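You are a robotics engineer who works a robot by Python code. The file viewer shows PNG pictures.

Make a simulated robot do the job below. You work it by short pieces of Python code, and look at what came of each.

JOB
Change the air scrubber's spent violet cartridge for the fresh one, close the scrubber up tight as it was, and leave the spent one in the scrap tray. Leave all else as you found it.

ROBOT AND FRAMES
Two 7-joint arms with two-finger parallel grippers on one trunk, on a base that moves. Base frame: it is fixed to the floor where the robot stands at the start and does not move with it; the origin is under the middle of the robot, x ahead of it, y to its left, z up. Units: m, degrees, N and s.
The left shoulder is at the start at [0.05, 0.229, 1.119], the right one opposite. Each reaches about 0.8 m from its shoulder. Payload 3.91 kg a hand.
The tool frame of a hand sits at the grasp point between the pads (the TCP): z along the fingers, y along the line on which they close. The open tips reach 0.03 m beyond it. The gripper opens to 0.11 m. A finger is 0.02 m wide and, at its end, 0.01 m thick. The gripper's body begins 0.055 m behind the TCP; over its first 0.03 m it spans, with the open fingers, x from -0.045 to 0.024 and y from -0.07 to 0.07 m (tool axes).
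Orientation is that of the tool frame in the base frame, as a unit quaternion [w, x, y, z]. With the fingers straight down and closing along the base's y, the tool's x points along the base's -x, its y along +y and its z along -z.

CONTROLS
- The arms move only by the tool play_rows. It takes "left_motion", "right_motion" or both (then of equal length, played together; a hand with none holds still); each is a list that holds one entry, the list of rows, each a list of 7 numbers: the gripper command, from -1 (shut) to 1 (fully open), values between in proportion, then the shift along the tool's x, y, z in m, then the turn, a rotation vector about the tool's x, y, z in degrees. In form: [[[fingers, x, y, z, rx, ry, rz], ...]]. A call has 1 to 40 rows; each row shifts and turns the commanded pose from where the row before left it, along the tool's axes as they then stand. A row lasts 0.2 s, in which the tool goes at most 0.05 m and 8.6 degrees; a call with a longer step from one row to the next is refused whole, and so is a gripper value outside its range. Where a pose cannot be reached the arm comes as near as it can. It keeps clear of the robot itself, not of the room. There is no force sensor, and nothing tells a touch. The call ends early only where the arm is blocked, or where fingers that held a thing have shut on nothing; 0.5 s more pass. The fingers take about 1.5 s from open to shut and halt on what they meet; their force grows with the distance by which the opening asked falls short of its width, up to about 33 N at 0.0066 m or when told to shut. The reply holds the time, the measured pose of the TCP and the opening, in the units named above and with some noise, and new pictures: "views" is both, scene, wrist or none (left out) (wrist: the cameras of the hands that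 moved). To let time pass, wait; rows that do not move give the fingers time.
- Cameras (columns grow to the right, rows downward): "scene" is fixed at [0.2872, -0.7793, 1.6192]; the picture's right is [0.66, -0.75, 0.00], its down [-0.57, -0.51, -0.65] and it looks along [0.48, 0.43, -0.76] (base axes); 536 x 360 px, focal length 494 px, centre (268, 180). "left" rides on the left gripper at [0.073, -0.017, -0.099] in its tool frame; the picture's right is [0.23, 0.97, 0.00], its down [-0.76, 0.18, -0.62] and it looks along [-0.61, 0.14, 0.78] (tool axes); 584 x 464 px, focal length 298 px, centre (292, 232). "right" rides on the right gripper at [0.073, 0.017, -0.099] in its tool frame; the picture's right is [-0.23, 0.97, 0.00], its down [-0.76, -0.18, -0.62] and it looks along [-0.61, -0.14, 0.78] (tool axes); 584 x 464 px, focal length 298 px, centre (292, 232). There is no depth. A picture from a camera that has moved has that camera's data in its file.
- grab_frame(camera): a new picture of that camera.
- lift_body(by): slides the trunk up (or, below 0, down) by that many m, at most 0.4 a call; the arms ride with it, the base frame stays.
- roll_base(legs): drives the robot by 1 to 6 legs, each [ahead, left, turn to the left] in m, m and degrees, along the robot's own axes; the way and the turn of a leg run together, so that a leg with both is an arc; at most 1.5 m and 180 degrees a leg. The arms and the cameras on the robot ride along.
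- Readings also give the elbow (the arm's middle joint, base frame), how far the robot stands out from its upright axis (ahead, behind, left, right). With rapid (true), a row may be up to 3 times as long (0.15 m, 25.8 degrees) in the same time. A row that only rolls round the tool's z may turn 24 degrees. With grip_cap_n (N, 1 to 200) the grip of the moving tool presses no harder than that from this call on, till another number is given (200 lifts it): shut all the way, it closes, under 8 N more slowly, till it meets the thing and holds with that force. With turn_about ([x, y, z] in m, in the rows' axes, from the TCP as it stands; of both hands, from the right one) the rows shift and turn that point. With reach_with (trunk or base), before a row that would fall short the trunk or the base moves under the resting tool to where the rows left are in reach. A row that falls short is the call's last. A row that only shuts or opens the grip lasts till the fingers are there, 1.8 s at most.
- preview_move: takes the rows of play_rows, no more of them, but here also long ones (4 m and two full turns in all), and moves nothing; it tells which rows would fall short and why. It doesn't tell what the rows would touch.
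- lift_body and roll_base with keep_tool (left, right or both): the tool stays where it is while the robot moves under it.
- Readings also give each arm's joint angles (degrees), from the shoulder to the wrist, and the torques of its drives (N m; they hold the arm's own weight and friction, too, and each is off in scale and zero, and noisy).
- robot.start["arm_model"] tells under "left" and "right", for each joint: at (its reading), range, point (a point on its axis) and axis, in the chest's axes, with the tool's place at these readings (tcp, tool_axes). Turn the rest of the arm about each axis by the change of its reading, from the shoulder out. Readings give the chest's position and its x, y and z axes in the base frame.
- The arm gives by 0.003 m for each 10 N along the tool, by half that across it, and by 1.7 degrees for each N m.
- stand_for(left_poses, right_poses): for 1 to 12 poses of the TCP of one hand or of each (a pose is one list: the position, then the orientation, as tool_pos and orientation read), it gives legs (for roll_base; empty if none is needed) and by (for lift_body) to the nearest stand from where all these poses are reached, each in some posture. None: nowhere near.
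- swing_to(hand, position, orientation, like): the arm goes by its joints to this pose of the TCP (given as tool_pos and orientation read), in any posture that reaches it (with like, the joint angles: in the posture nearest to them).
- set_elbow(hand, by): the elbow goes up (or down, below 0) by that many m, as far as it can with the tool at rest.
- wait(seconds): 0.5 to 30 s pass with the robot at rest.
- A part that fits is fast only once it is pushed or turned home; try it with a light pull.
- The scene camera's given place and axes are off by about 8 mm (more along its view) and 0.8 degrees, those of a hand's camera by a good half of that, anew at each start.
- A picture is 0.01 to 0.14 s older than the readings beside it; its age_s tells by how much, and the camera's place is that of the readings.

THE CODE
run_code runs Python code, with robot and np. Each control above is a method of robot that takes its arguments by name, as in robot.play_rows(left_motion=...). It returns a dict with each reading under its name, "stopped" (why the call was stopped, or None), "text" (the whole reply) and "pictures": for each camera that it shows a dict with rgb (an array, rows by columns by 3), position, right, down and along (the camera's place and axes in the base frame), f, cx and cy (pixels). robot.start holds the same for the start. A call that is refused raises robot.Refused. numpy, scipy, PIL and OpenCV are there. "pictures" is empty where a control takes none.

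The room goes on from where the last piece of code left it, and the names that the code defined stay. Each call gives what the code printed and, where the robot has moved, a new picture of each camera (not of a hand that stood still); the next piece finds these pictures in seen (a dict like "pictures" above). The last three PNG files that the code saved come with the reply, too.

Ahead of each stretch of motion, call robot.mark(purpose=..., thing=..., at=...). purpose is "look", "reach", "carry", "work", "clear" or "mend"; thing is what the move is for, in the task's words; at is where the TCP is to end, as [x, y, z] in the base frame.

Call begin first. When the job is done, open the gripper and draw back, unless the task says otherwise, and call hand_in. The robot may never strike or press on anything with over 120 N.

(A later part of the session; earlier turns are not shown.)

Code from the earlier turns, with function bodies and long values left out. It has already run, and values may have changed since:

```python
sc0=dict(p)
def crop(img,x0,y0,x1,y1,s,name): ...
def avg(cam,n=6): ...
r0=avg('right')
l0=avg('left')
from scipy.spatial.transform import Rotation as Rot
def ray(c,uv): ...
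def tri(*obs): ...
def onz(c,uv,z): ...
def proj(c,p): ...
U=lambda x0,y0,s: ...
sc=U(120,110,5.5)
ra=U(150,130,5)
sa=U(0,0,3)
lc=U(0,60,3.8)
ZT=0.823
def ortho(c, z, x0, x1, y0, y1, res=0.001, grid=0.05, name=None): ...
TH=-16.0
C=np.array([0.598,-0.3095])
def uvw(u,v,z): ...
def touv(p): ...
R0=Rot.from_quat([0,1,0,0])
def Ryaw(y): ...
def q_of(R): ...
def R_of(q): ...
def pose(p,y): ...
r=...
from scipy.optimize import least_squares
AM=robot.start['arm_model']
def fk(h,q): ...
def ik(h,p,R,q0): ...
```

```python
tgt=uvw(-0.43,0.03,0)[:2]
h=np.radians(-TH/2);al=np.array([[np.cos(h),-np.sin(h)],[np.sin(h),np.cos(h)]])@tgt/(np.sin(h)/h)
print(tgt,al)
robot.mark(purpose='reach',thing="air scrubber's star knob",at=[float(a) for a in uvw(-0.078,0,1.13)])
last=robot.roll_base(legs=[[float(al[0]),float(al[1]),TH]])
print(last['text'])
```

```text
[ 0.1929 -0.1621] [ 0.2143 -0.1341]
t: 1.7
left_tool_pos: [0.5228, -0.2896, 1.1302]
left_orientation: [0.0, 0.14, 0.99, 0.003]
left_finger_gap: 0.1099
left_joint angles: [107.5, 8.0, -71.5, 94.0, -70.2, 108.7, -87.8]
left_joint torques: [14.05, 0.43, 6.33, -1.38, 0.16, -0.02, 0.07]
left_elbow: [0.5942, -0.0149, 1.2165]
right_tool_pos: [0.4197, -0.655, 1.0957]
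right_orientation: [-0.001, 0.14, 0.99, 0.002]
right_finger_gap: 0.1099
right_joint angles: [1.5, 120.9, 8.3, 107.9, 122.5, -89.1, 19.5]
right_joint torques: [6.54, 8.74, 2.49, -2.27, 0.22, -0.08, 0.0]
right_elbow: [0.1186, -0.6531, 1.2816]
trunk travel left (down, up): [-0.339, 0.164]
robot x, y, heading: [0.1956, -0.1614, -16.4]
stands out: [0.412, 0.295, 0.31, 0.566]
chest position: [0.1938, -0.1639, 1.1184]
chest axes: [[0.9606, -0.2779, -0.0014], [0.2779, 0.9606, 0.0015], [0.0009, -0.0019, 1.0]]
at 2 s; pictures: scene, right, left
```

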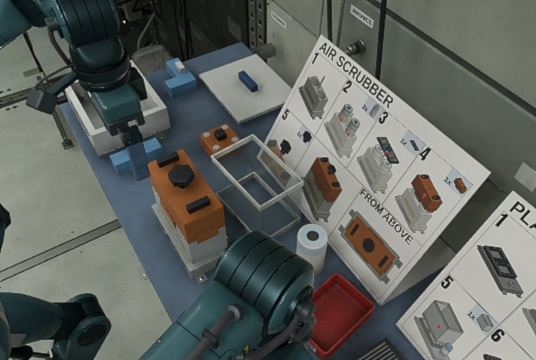

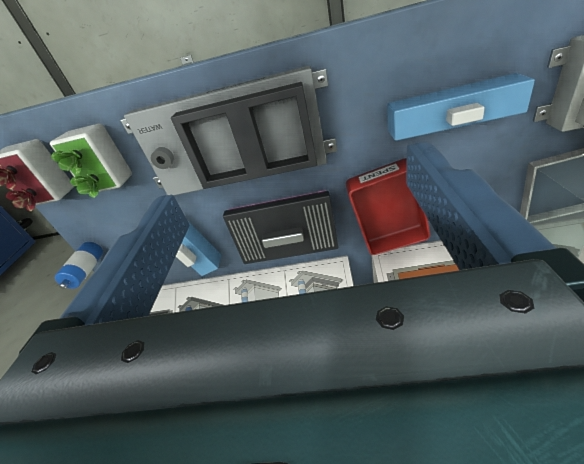

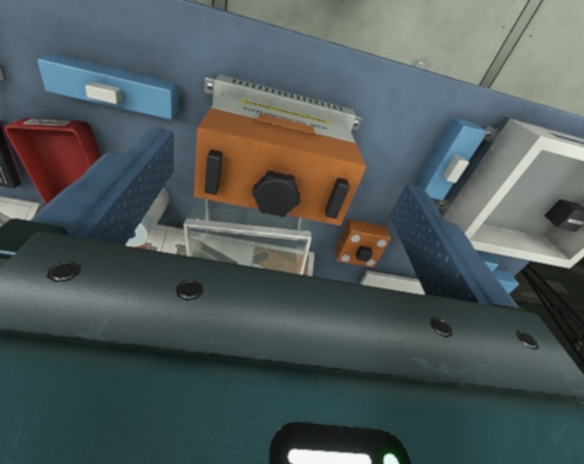

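```python
l1=avg('left',8); r1=avg('right',8); sc1=avg('scene',6)
crop(l1['rgb'],180,60,380,230,7,'a.png')
crop(sc0['rgb'],140,140,230,230,14,'b.png')
crop(l1['rgb'],0,20,584,300,2.8,'c.png')
```

```text
at 2 s; pictures: a.png, b.png, c.png
```

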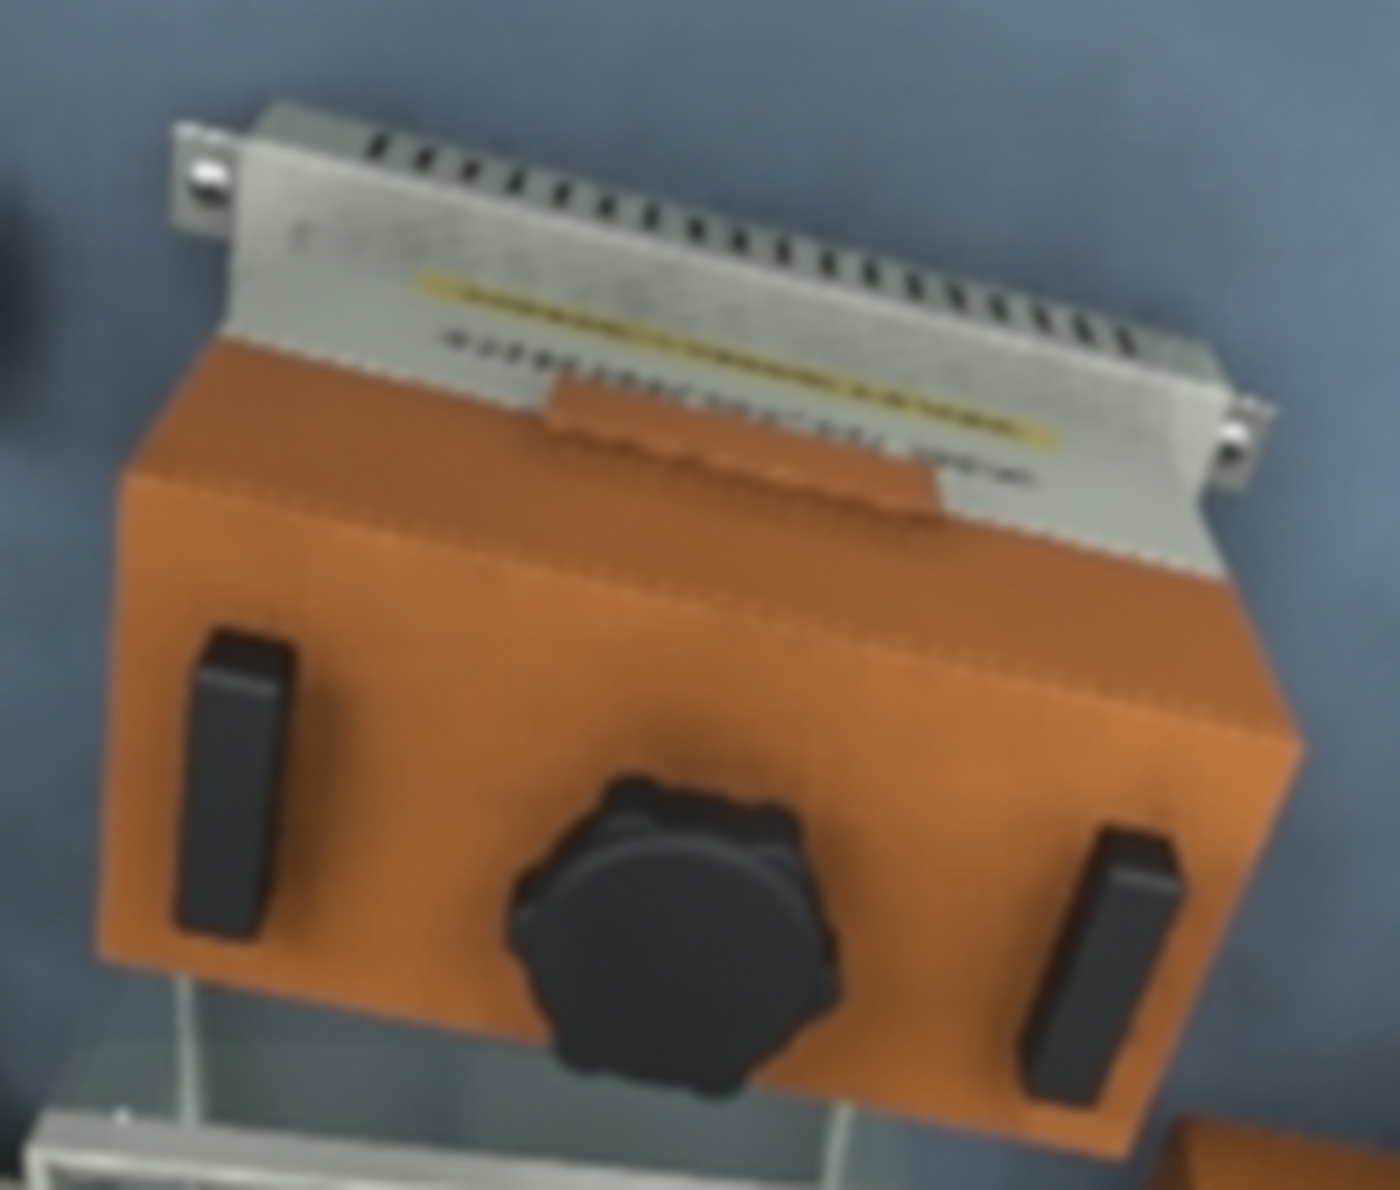

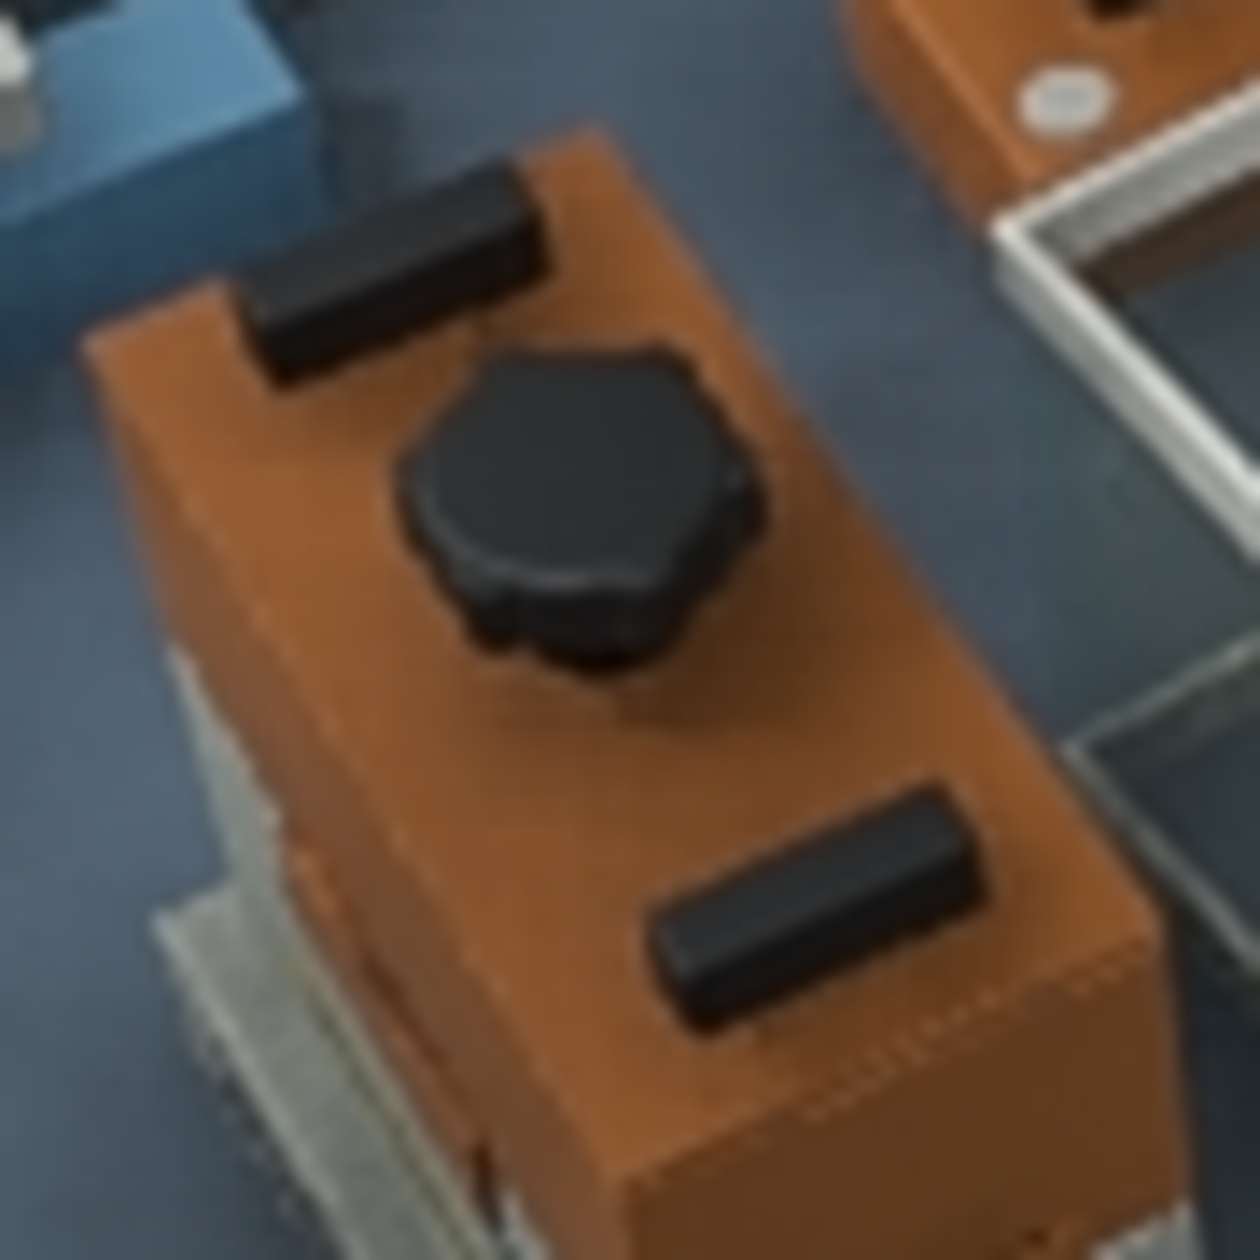

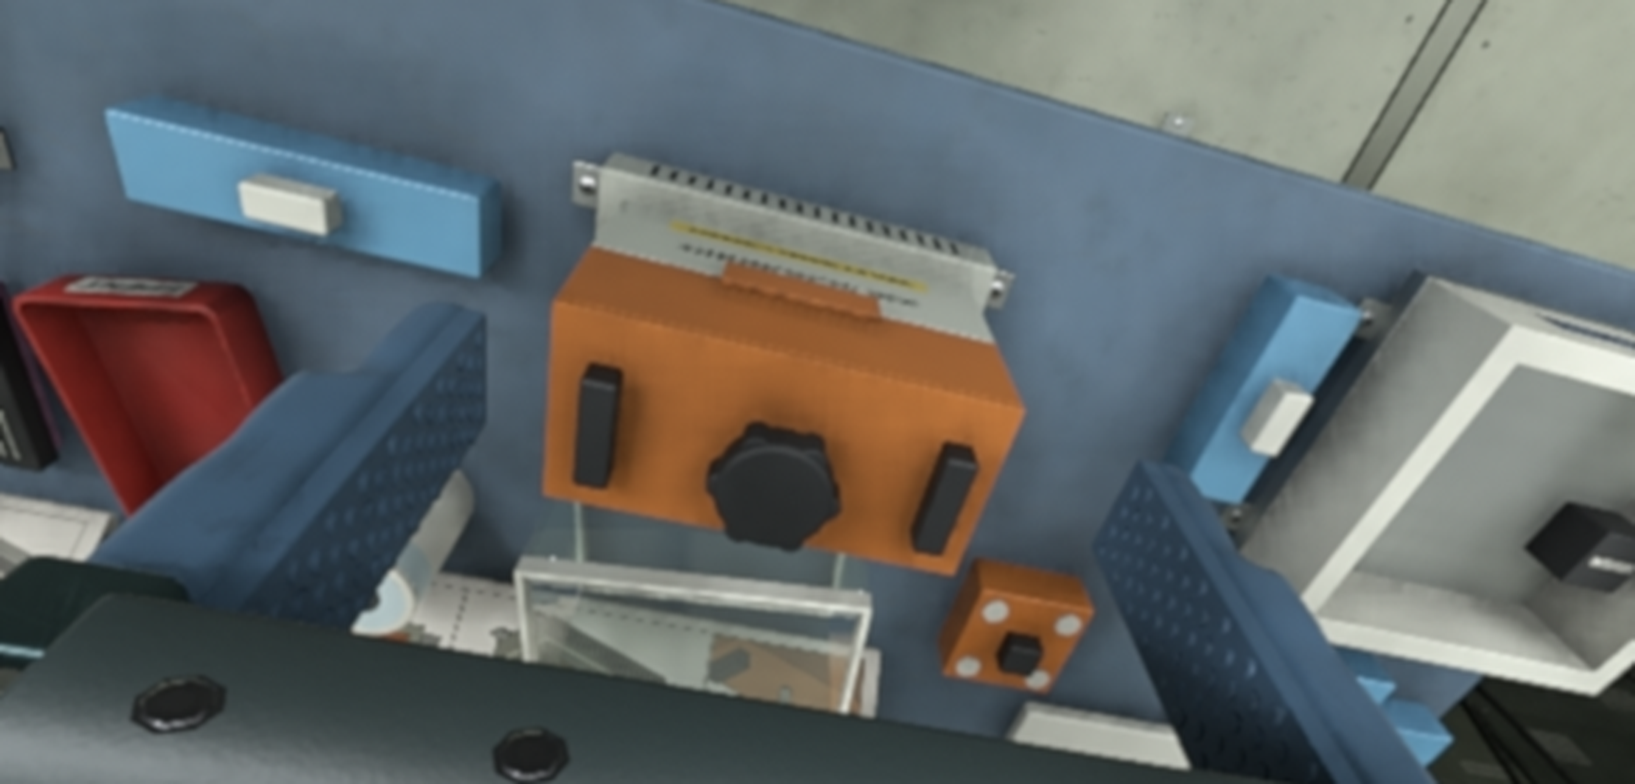

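```python
crop(r1['rgb'],290,20,584,280,5,'a.png')
crop(r1['rgb'],0,120,584,400,2.8,'b.png')
crop(l0['rgb'],0,100,584,380,2.8,'c.png')
```

```text
at 2 s; pictures: a.png, b.png, c.png
```

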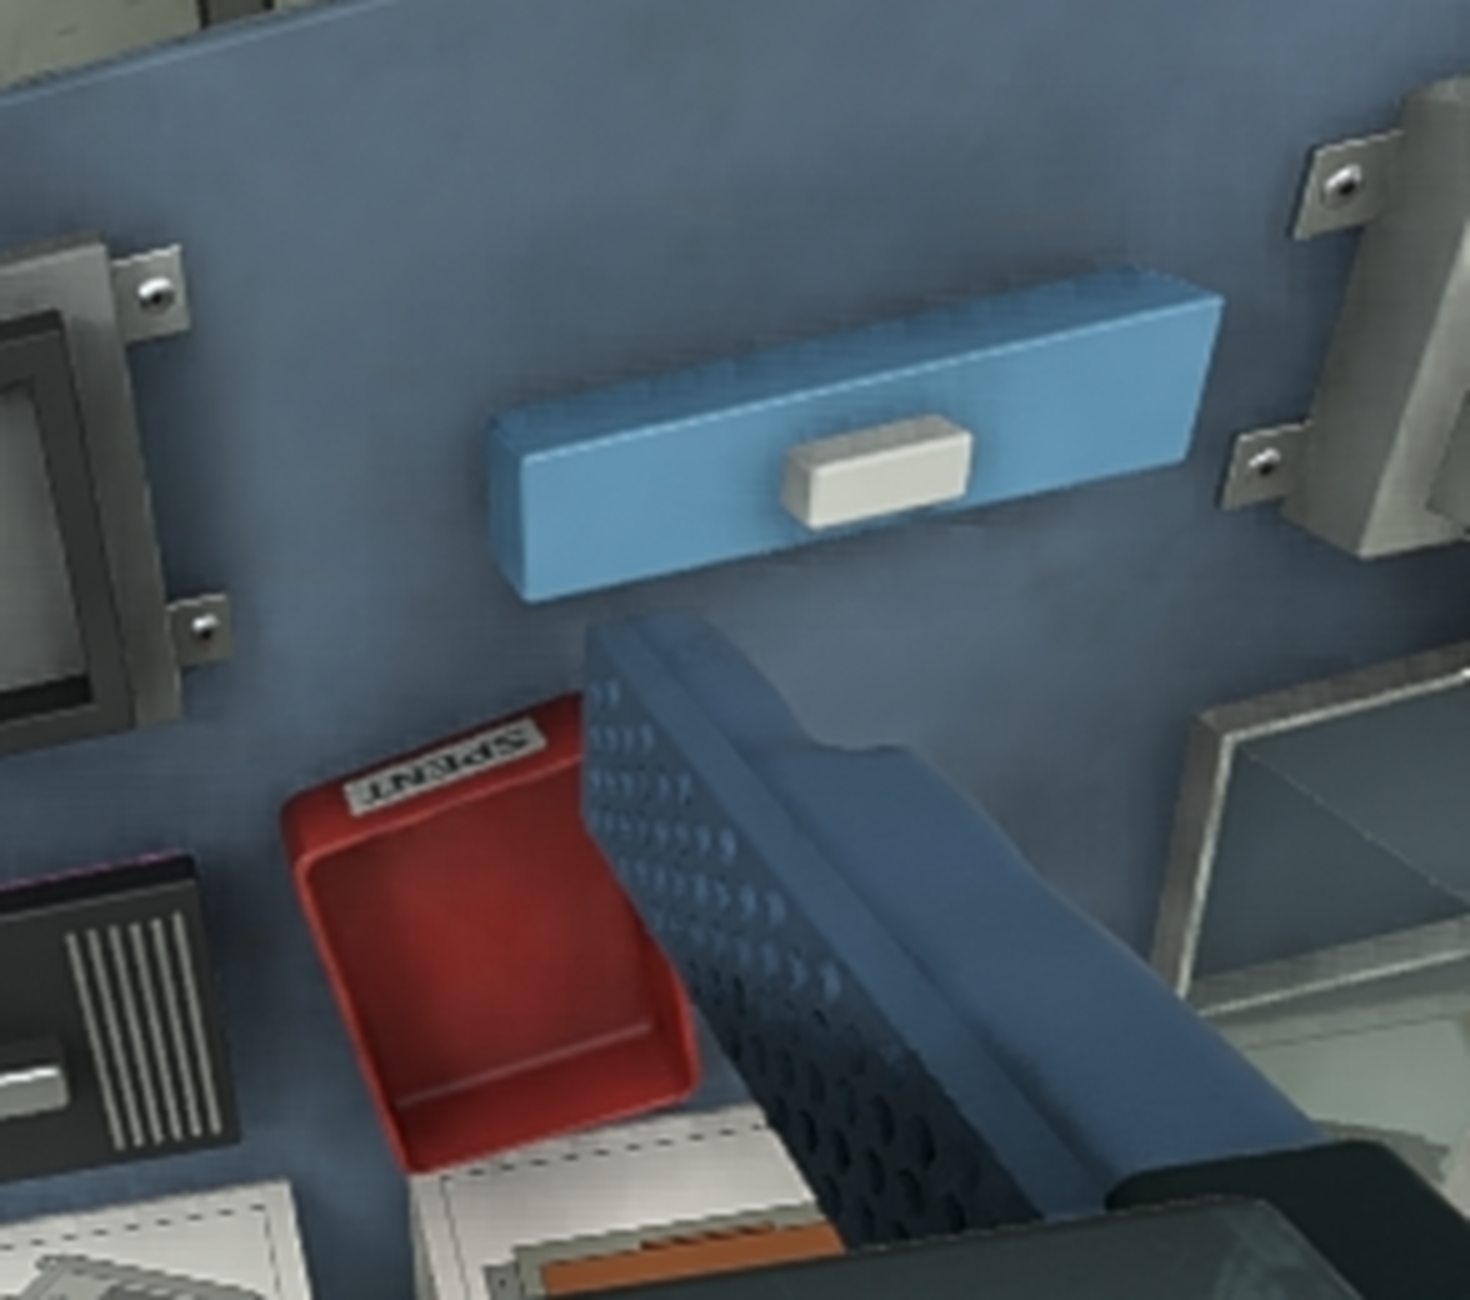

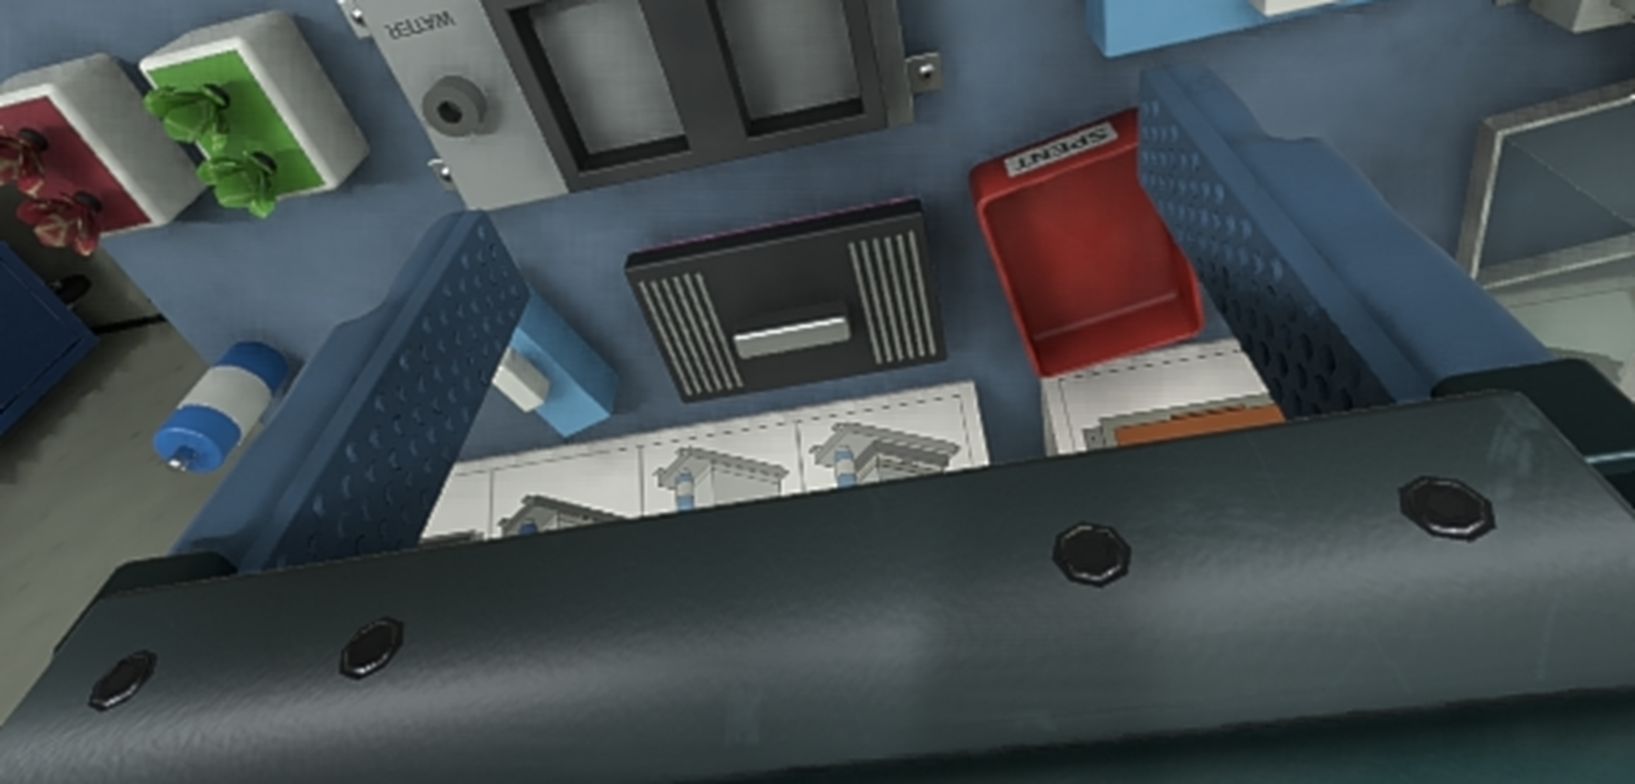

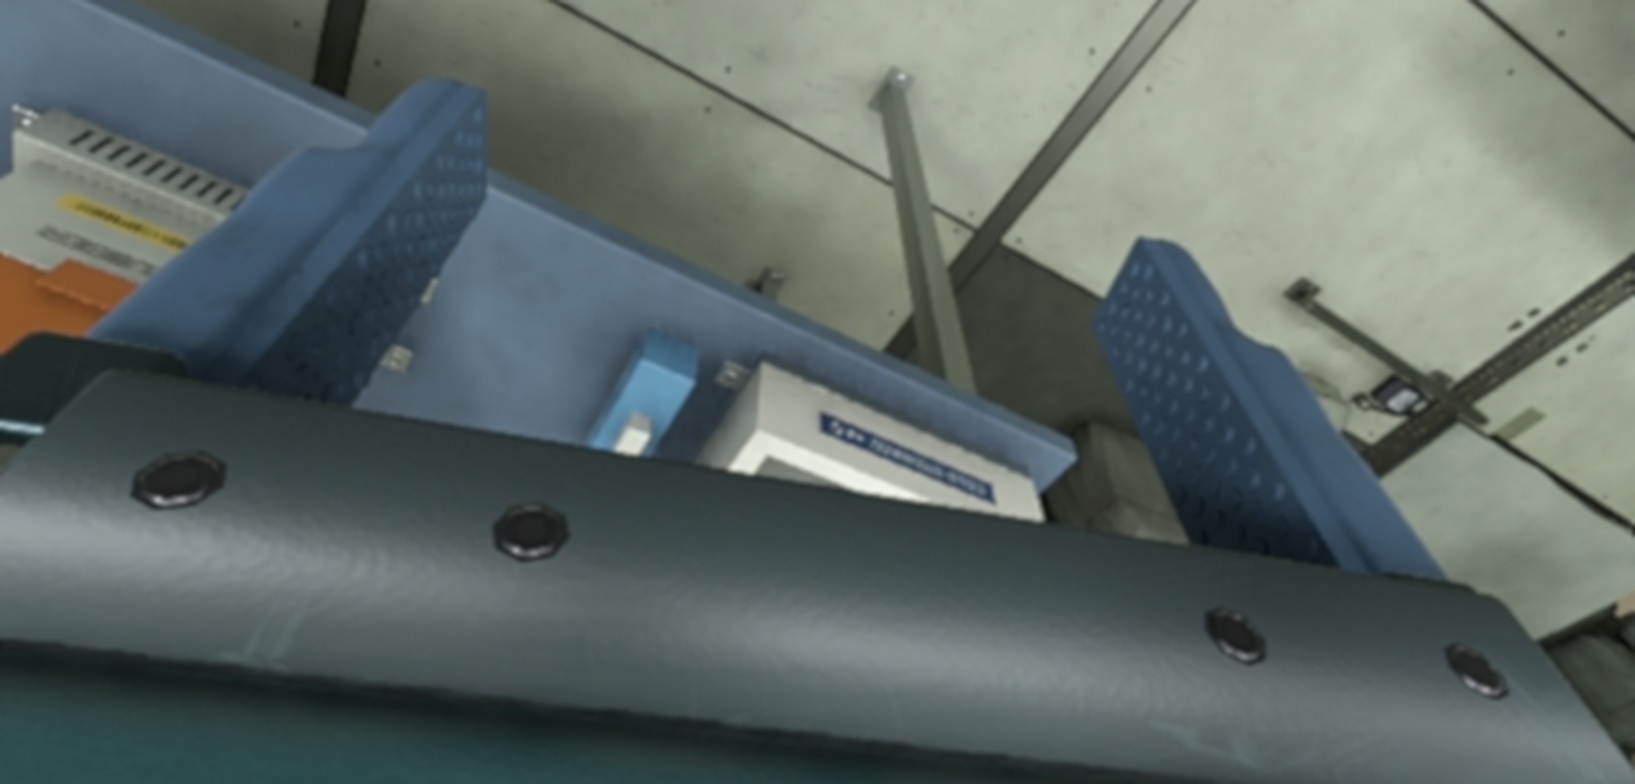

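```python
def camtool(h,res):
    c=res['pictures'][h];R=R_of(res[h+'_orientation']).as_matrix();p=np.array(res[h+'_tool_pos'])
    d=dict(c);d['position']=R.T@(c['position']-p)
    for k in ['right','down','along']: d[k]=R.T@c[k]
    return d
TL=camtool('left',robot.start);TR=camtool('right',robot.start)
for d in (TL,TR): print({k:v for k,v in d.items() if k!='rgb'})
# noise of the camera place
fr=[robot.grab_frame(camera='left')['pictures']['left'] for i in range(4)]
print([f['position'] for f in fr],[f['along'] for f in fr])
```

```text
{'position': array([ 0.0722, -0.0173, -0.0986]), 'right': array([0.2284, 0.9736, 0.0003]), 'down': array([-0.7613,  0.1789, -0.6232]), 'along': array([-0.6067,  0.1422,  0.782 ]), 'f': 297.9, 'cx': 292.0, 'cy': 232.0, 'age_s': 0.048}
{'position': array([ 0.0747,  0.0174, -0.0994]), 'right': array([-0.226 ,  0.9742,  0.0012]), 'down': array([-0.7619, -0.1758, -0.6235]), 'along': array([-0.6072, -0.1418,  0.7818]), 'f': 297.9, 'cx': 292.0, 'cy': 232.0, 'age_s': 0.045}
[array([ 0.4494, -0.287 ,  1.2283]), array([ 0.4494, -0.287 ,  1.2283]), array([ 0.4494, -0.287 ,  1.2283]), array([ 0.4494, -0.287 ,  1.2283])] [array([ 0.6208, -0.0303, -0.7834]), array([ 0.6208, -0.0303, -0.7834]), array([ 0.6208, -0.0303, -0.7834]), array([ 0.6208, -0.0303, -0.7834])]
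at 2 s; pictures: none, as the robot has not moved
```

```python
TL.update(position=np.array([0.073,-0.017,-0.099]),right=np.array([0.2282,0.9736,0]),down=np.array([-0.7613,0.1784,-0.6233]),along=np.array([-0.6068,0.1422,0.782]))
TR.update(position=np.array([0.073,0.017,-0.099]),right=np.array([-0.2282,0.9736,0]),down=np.array([-0.7613,-0.1784,-0.6233]),along=np.array([-0.6068,-0.1422,0.782]))
for c,n in [(TL,'left'),(l0,'left'),(l1,'left'),(TR,'right'),(r0,'right'),(r1,'right'),(sc0,'scene'),(sc1,'scene')]: c['cam']=n
_avg=avg
def avg(cam,n=6):
    d=_avg(cam,n);d['cam']=cam;return d
CAL={k:np.zeros(6) for k in ['left','right','scene']}
def cal(c,cal_=None):
    e=(cal_ or CAL)[c['cam']]
    M=np.stack([c['right'],c['down'],c['along']],1)
    M2=M@Rot.from_rotvec(e[:3]).as_matrix()
    d=dict(c);d['position']=c['position']+M@e[3:];d['right'],d['down'],d['along']=M2.T
    return d
la=U(180,60,7); sb=U(140,140,14); l1c=U(0,20,2.8); r1a=U(290,20,5); r1b=U(0,120,2.8); l0c=U(0,100,2.8); r0b=U(0,100,2.8)
OBS={
'boltF':[(sc0,sc(445,930)),(r0,ra(902,403)),(l0,lc(35,315)),(l1,la(208,182)),(r1,r1a(1343,184))],
'boltB':[(sc0,sc(605,847)),(r0,ra(876,555)),(r1,r1a(1265,463))],
'covBot':[(sc0,sc(380,737)),(r0,ra(1018,600)),(l1,la(220,335))],
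'c1':[(sc0,sb(622,1185)),(r0,ra(1057,762)),(l1,la(122,470))],
'c2':[(sc0,sb(1163,925)),(l1,la(98,958))],
'c3':[(sc0,sb(598,122)),(l1,la(1126,1162))],
'c4':[(sc0,sb(80,340)),(l1,la(1306,742))],
'baseTop':[(sc0,sc(388,885)),(r0,ra(945,412)),(l1,la(243,140))],
'baseTopL':[(sc0,sb(152,920)),(l1,la(1232,392))],
'blueF':[(sc0,sc(518,965)),(r0,ra(773,475)),(r1,r1a(1223,299)),(l1,l1c(481,200))],
'blueB':[(sc0,sc(610,912)),(r0,ra(767,565)),(r1,r1a(1185,459)),(l1,l1c(480,277))],
'blueF2':[(r0,ra(277,457)),(r1,r1a(524,459)),(l1,l1c(107,111))],
'blueB2':[(sc0,sa(822,1026)),(r0,ra(289,548)),(r1,r1a(527,602)),(l1,l1c(128,198))],
'pbolt':[(r0,ra(15,250)),(r1,r1a(155,293))],
'knob':[(sc0,sb(578,468)),(l1,la(672,962))],
'gl1':[(sc0,sc(772,540)),(l1,l1c(514,573))],
'gl2':[(sc0,sb(995,228)),(l1,l1c(871,608))],
'o1':[(sc0,sc(528,204)),(l1,l1c(995,610))],
'o2':[(sc0,sc(476,136)),(l1,l1c(1068,623))],
'o3':[(sc0,sc(630,161)),(l1,l1c(968,666))],
'o4':[(sc0,sc(576,93)),(l1,l1c(1037,679))],
'box':[(sc0,sa(277,407)),(l1,l1c(1512,323)),(l0,lc(1028,735))],
'blL':[(sc0,sa(330,467)),(l1,l1c(1361,315)),(l0,lc(945,667))],
'board':[(sc0,sa(1188,972)),(r1,r1a(290,1182))],
}
GR=[(TR,r1b(122,680),'b',-1),(TR,r1b(371,648),'a',-1),(TR,r1b(1092,553),'a',1),(TR,r1b(1447,508),'b',1),(TR,r1b(486,211),'p',-1),(TR,r1b(530,293),'m',-1),(TR,r1b(1140,73),'p',1),(TR,r1b(1139,177),'m',1),
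(TL,l0c(178,480),'b',-1),(TL,l0c(531,531),'a',-1),(TL,l0c(1236,635),'a',1),(TL,l0c(1477,671),'b',1),(TL,l0c(487,92),'p',-1),(TL,l0c(487,196),'m',-1),(TL,l0c(1139,238),'p',1),(TL,l0c(1092,321),'m',1)]
def BA(verbose=True,extra=None):
    global CAL,PT
    names=list(OBS);P0=np.array([tri(*[(cal(c),uv) for c,uv in OBS[n]])[0] for n in names])
    g0=np.array([0.024,0.025,-0.07,0.024,0.05,-0.07,0.009,0.055,0.03])
    x0=np.r_[CAL['left'],CAL['right'],CAL['scene'],g0,P0.ravel()]
    def f(x,det=False):
        cl={'left':x[:6],'right':x[6:12],'scene':x[12:18]};g=x[18:27];P=x[27:].reshape(-1,3);r=[];cache={}
        def cc(c):
            if id(c) not in cache: cache[id(c)]=cal(c,cl)
            return cache[id(c)]
        for n,p in zip(names,P):
            e=[proj(cc(c),p)-uv for c,uv in OBS[n]]
            if det: print(n,p,touv(p)[:2],np.linalg.norm(e,axis=1).round(1))
            r+=[a/0.5 for a in e]
        for c,uv,k,s in GR:
            p={'a':g[:3]*[1,s,1],'b':g[3:6]*[1,s,1],'p':g[6:9]*[1,s,1],'m':g[6:9]*[-1,s,1]}[k]
            e=proj(cc(c),p)-uv;r.append(e/0.7)
            if det: print(k,s,e.round(1),end=';')
        r.append((g[6:9]-[0.009,0.055,0.03])/[0.002,0.0007,0.001])
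        for k,sr,st in [('left',0.006,0.003),('right',0.006,0.003),('scene',0.01,0.006)]:
            r+= [cl[k][:3]/sr,cl[k][3:]/st]
        D=dict(zip(names,P))
        zs=np.array([D[k][2] for k in ['c1','c2','c3','c4']]);r.append((zs-zs.mean())/0.0005)
        if extra: r.append(extra(D))
        return np.concatenate(r)
    s=least_squares(f,x0,loss='soft_l1',f_scale=2,x_scale=0.001)
    if verbose: f(s.x,True);print();print(s.x[18:27])
    CAL={'left':s.x[:6],'right':s.x[6:12],'scene':s.x[12:18]};PT=dict(zip(names,s.x[27:].reshape(-1,3)))
    for k in CAL: print(k,np.degrees(CAL[k][:3]),CAL[k][3:])
BA()
print(np.mean([PT[k] for k in ['c1','c2','c3','c4']],0))
ortho(cal(l1),PT['knob'][2],0.55,0.65,-0.36,-0.26,0.0001,0.01,'a.png')
ortho(cal(sc0),PT['knob'][2],0.55,0.65,-0.36,-0.26,0.0001,0.01,'b.png');
```

```text
boltF [ 0.5411 -0.3922  0.8224] [-0.0319 -0.0952] [0.4 0.3 1.  0.4 0.4]
boltB [ 0.5985 -0.4086  0.8228] [ 0.0278 -0.0951] [0.3 0.1 0.2]
covBot [ 0.5426 -0.3718  0.9135] [-0.0361 -0.0752] [0.7 0.3 0.4]
c1 [ 0.5415 -0.372   0.9703] [-0.0371 -0.0756] [0.7 1.4 0.3]
c2 [ 0.6107 -0.3922  0.9708] [ 0.035 -0.076] [0.4 0.2]
c3 [ 0.6551 -0.2423  0.9707] [0.0364 0.0804] [0.3 0.2]
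c4 [ 0.5849 -0.2224  0.9706] [-0.0366  0.0801] [0.2 0.1]
baseTop [ 0.5304 -0.3794  0.8466] [-0.0457 -0.0858] [0.9 0.7 0.2]
baseTopL [ 0.5783 -0.2115  0.8476] [-0.0459  0.0888] [0.3 0.2]
blueF [ 0.5392 -0.4311  0.8501] [-0.023  -0.1331] [0.5 0.5 0.4 0.2]
blueB [ 0.5705 -0.4402  0.8515] [ 0.0096 -0.1332] [0.3 0.3 0.  0.2]
blueF2 [ 0.5005 -0.5674  0.8513] [-0.0227 -0.2748] [0.2 0.  0.1]
blueB2 [ 0.5317 -0.5764  0.8525] [ 0.0099 -0.2748] [0.1 0.4 0.1 0.3]
pbolt [ 0.4366 -0.6251  0.8234] [-0.0681 -0.3478] [0.8 0.6]
knob [ 0.5976 -0.3077  0.9993] [-0.0008  0.0016] [0.2 0.1]
gl1 [ 0.665  -0.4256  0.9435] [ 0.0964 -0.0931] [0.4 0.3]
gl2 [ 0.6931 -0.2733  0.9426] [0.0815 0.061 ] [0. 0.]
o1 [ 0.7716 -0.1963  0.8554] [0.1357 0.1567] [0.1 0.1]
o2 [ 0.7858 -0.1513  0.8531] [0.137  0.2038] [0.1 0.1]
o3 [ 0.816  -0.2089  0.8553] [0.1819 0.1568] [0.1 0. ]
o4 [ 0.8294 -0.165   0.8555] [0.1826 0.2027] [0. 0.]
box [ 0.5978 -0.0036  0.8893] [-0.0845  0.294 ] [0.7 0.8 1. ]
blL [ 0.607  -0.0408  0.8477] [-0.0654  0.2608] [0.6 0.3 0.2]
board [ 0.7036 -0.7016  0.824 ] [ 0.2096 -0.3478] [0.1 0.1]
b -1 [ 0.1 -0.4];a -1 [ 0.  -0.5];a 1 [-0.1  0.5];b 1 [0.2 0.6];p -1 [-0.3 -0.8];m -1 [ 0.2 -0.6];p 1 [0.3 0.3];m 1 [ 0.1 -0.2];b -1 [ 0.1 -0.3];a -1 [-0.2 -0.1];a 1 [0.1 0. ];b 1 [0.1 0.1];p -1 [-0.2  0.2];m -1 [0.  0.4];p 1 [-0.4  0.2];m 1 [-0.1  0.2];
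[ 0.0231  0.0251 -0.063   0.0232  0.0456 -0.0631  0.0092  0.0551  0.0295]
left [-0.4431  0.5091 -0.2099] [-0.0015  0.0033  0.0041]
right [ 0.0319  0.0455 -0.4246] [ 0.0019 -0.0008  0.0051]
scene [ 0.3802  0.016  -0.4454] [-0.0013  0.0022 -0.002 ]
[ 0.598  -0.3072  0.9706]
at 2 s; pictures: a.png, b.png
```

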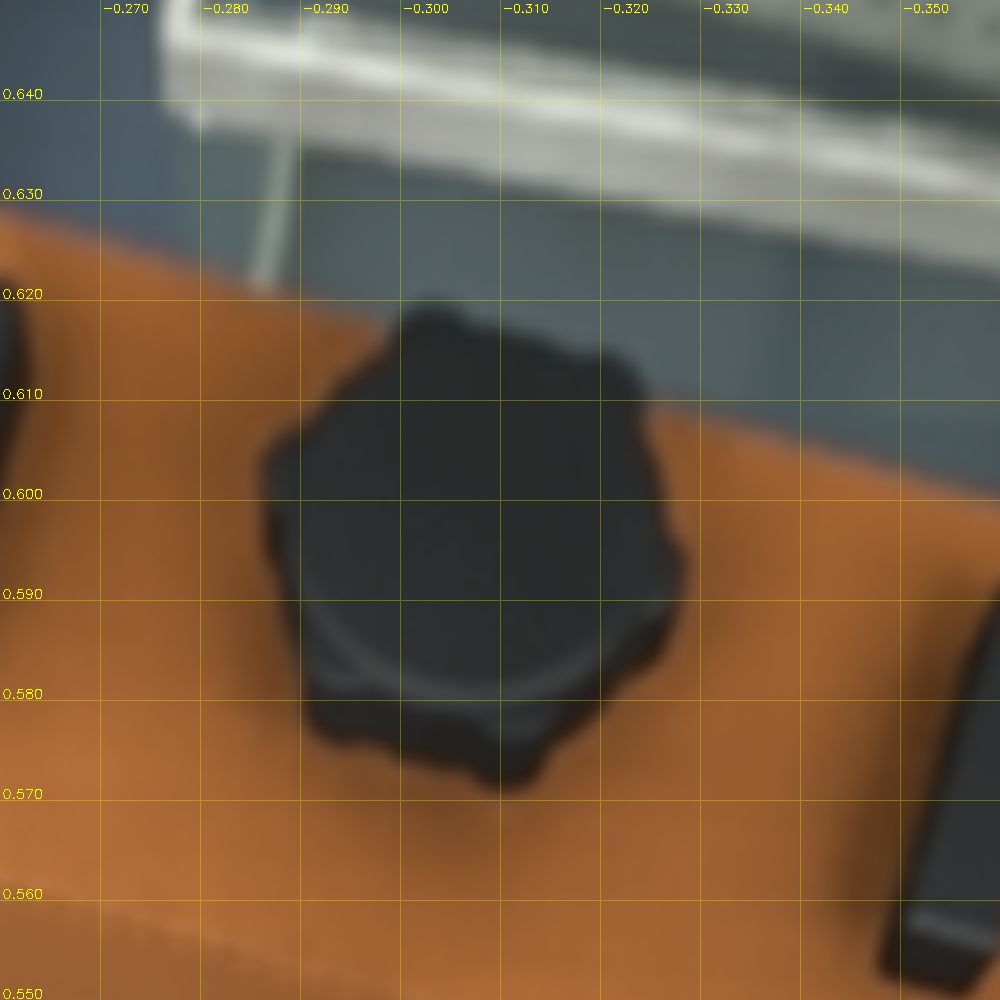

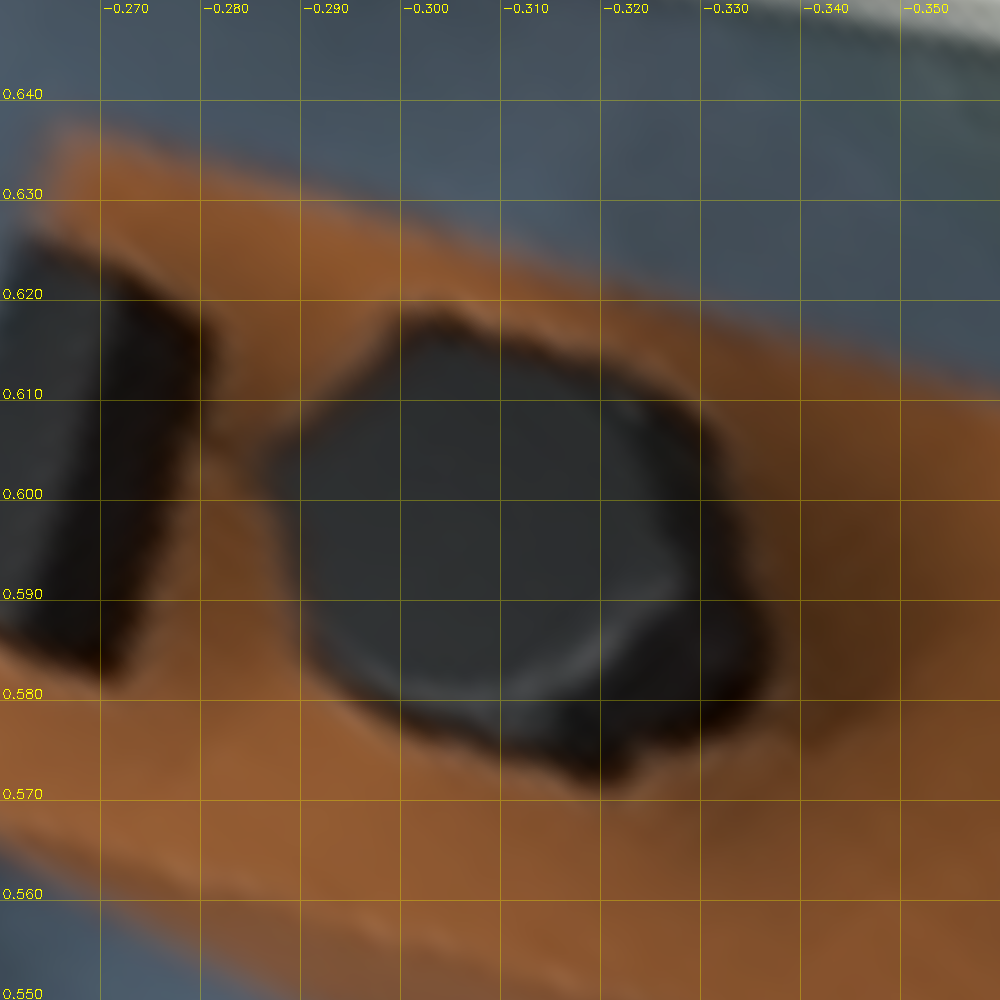

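```python
C=np.array([0.598,-0.3073]); ZT=0.821
TC={'left':TL,'right':TR}
def tcp_of(c):
    T=TC[c['cam']];M=np.stack([c['right'],c['down'],c['along']],1);Mt=np.stack([T['right'],T['down'],T['along']],1)
    R=Rot.from_matrix(M@np.linalg.inv(Mt));return c['position']-R.apply(T['position']),R
def shot(cam):
    d=dict(robot.grab_frame(camera=cam)['pictures'][cam]);d['cam']=cam;return d
def tcp(h): return tcp_of(shot(h))
def ypr(R): return (R*R0.inv()).as_euler('ZYX',degrees=True)
CMD={h:list(tcp(h))+[1.0] for h in ['left','right']}
G=lambda gap: float(np.clip(gap/0.055-1,-1,1))
def bez(pts,n=400,r=0.04):
    # polyline with rounded corners, densely sampled
    pts=[np.array(p,float) for p in pts];out=[pts[0]]
    rs=r if hasattr(r,'__len__') else [r]*len(pts)
    for i in range(1,len(pts)-1):
        a,b,c=pts[i-1:i+2];la_,lc_=np.linalg.norm(a-b),np.linalg.norm(c-b)
        p0=b+(a-b)/la_*min(rs[i-1],la_*(1 if i==1 else .5));p1=b+(c-b)/lc_*min(rs[i-1],lc_*(1 if i==len(pts)-2 else .5))
        for t in np.linspace(0,1,20): out.append((1-t)**2*p0+2*t*(1-t)*b+t*t*p1)
    out.append(pts[-1]);out=np.array(out);s=np.r_[0,np.cumsum(np.linalg.norm(np.diff(out,axis=0),axis=1)+1e-12)]
    ss=np.linspace(0,s[-1],n);return np.stack([np.interp(ss,s,out[:,k]) for k in range(3)],1),ss
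def plan(h,pts,R1=None,g=None,step=0.035,r=0.04,turn=(0,1),gat=0.0,astep=8.0):
    p0,Ra,g0=CMD[h];P,ss=bez([p0]+list(pts),r=r);fr_=np.linspace(0,1,len(ss))
    if R1 is None: R1=Ra
    rv=(R1*Ra.inv()).as_rotvec();w=np.clip((fr_-turn[0])/(turn[1]-turn[0]),0,1)
    cost=np.r_[0,np.cumsum(np.maximum(np.diff(ss)/step,np.diff(w)*np.degrees(np.linalg.norm(rv))/astep))]
    n=max(1,int(np.ceil(cost[-1]+1.0)))
    if cost[-1]<0.5: n=1
    wt=np.ones(n);wt[0]=0.55;wt[-1]=0.45
    out=[]
    for c in np.cumsum(wt)/wt.sum()*cost[-1]:
        f=np.interp(c,cost,fr_);p=np.array([np.interp(f,fr_,P[:,k]) for k in range(3)])
        out.append((p,Rot.from_rotvec(rv*np.interp(f,fr_,w))*Ra,g if (g is not None and f>=gat) else g0))
    return out
def torows(h,seq):
    p,R,_=CMD[h];rows=[]
    for p1,R1,g in seq:
        row=[g]+list(R.inv().apply(p1-p))+list((R.inv()*R1).as_rotvec(degrees=True))
        rows.append([float(round(a,7)) for a in row]);p,R=p1,R1
    return rows
def report(h):
    p,R=tcp(h)
    print(h,'uv',touv(p),'ypr',ypr(R).round(2),'err mm',((p-CMD[h][0])*1000).round(1),'err deg',(R*CMD[h][1].inv()).as_rotvec(degrees=True).round(2),'gap',last[h+'_finger_gap'],'\n   read',last[h+'_tool_pos'],'q',last[h+'_joint angles'],'tq',last[h+'_joint torques'],'chest',last['chest position'])
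def play(left=None,right=None,**kw):
    global last
    seqs={h:s for h,s in [('left',left),('right',right)] if s}
    n=max(len(s) for s in seqs.values())
    for h in seqs: seqs[h]=list(seqs[h])+[seqs[h][-1]]*(n-len(seqs[h]))
    last=robot.play_rows(**{h+'_motion':[torows(h,s)] for h,s in seqs.items()},**kw)
    for h,s in seqs.items(): CMD[h]=list(s[-1])
    if last['stopped']: print('STOPPED',last['text'])
    for h in seqs: report(h)
    return last
def preview(left=None,right=None):
    seqs={h:s for h,s in [('left',left),('right',right)] if s}
    n=max(len(s) for s in seqs.values())
    for h in seqs: seqs[h]=list(seqs[h])+[seqs[h][-1]]*(n-len(seqs[h]))
    r=robot.preview_move(**{h+'_motion':[torows(h,s)] for h,s in seqs.items()});print(n,'rows:',r['text']);return r
def grip(h,g,**kw): return play(**{h:[(CMD[h][0],CMD[h][1],g)]},**kw)
def mark(p,t,at): robot.mark(purpose=p,thing=t,at=[float(a) for a in at])
print(CMD['left'][0],ypr(CMD['left'][1]))
s=plan('left',[uvw(0,0,1.06),uvw(0,0,1.007)],Ryaw(TH-30),G(0.062),step=0.03,r=0.03,turn=(0,0.75))
pv=preview(left=s); print(pv.keys())
```

```text
[ 0.524  -0.2907  1.1291] [-16.1595   0.1575   0.1082]
7 rows: every row is in reach
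dict_keys(['stopped', 'text', 'every row is in reach', 'pictures'])
at 2 s; pictures: scene
```

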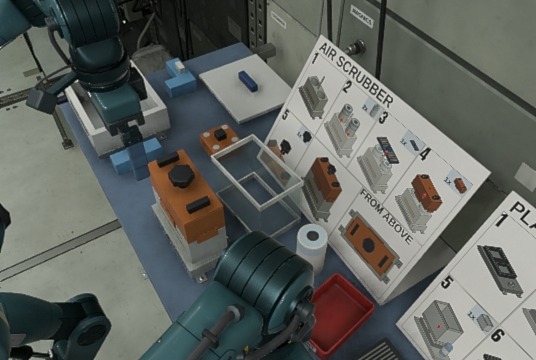

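```python
mark('reach',"air scrubber's star knob",uvw(0,0,1.007))
play(left=s)
l2=avg('left',6)
ortho(cal(l2),PT['knob'][2],0.55,0.65,-0.36,-0.26,0.0001,0.01,'a.png')
crop(l2['rgb'],60,20,540,320,3.3,'b.png')
```

```text
left uv [-0.0005  0.0024  1.0073] ypr [-46.03  -0.14  -0.22] err mm [0.2 2.4 0.3] err deg [-0.25  0.06 -0.03] gap 0.0618 
   read [0.5964, -0.3044, 1.0075] q [100.4, 10.7, -88.4, 89.7, -79.8, 93.3, -130.3] tq [15.85, 0.31, 7.01, -0.58, 0.15, -0.04, 0.14] chest [0.1921, -0.1628, 1.1188]
at 3 s; pictures: scene, left, a.png, b.png
```

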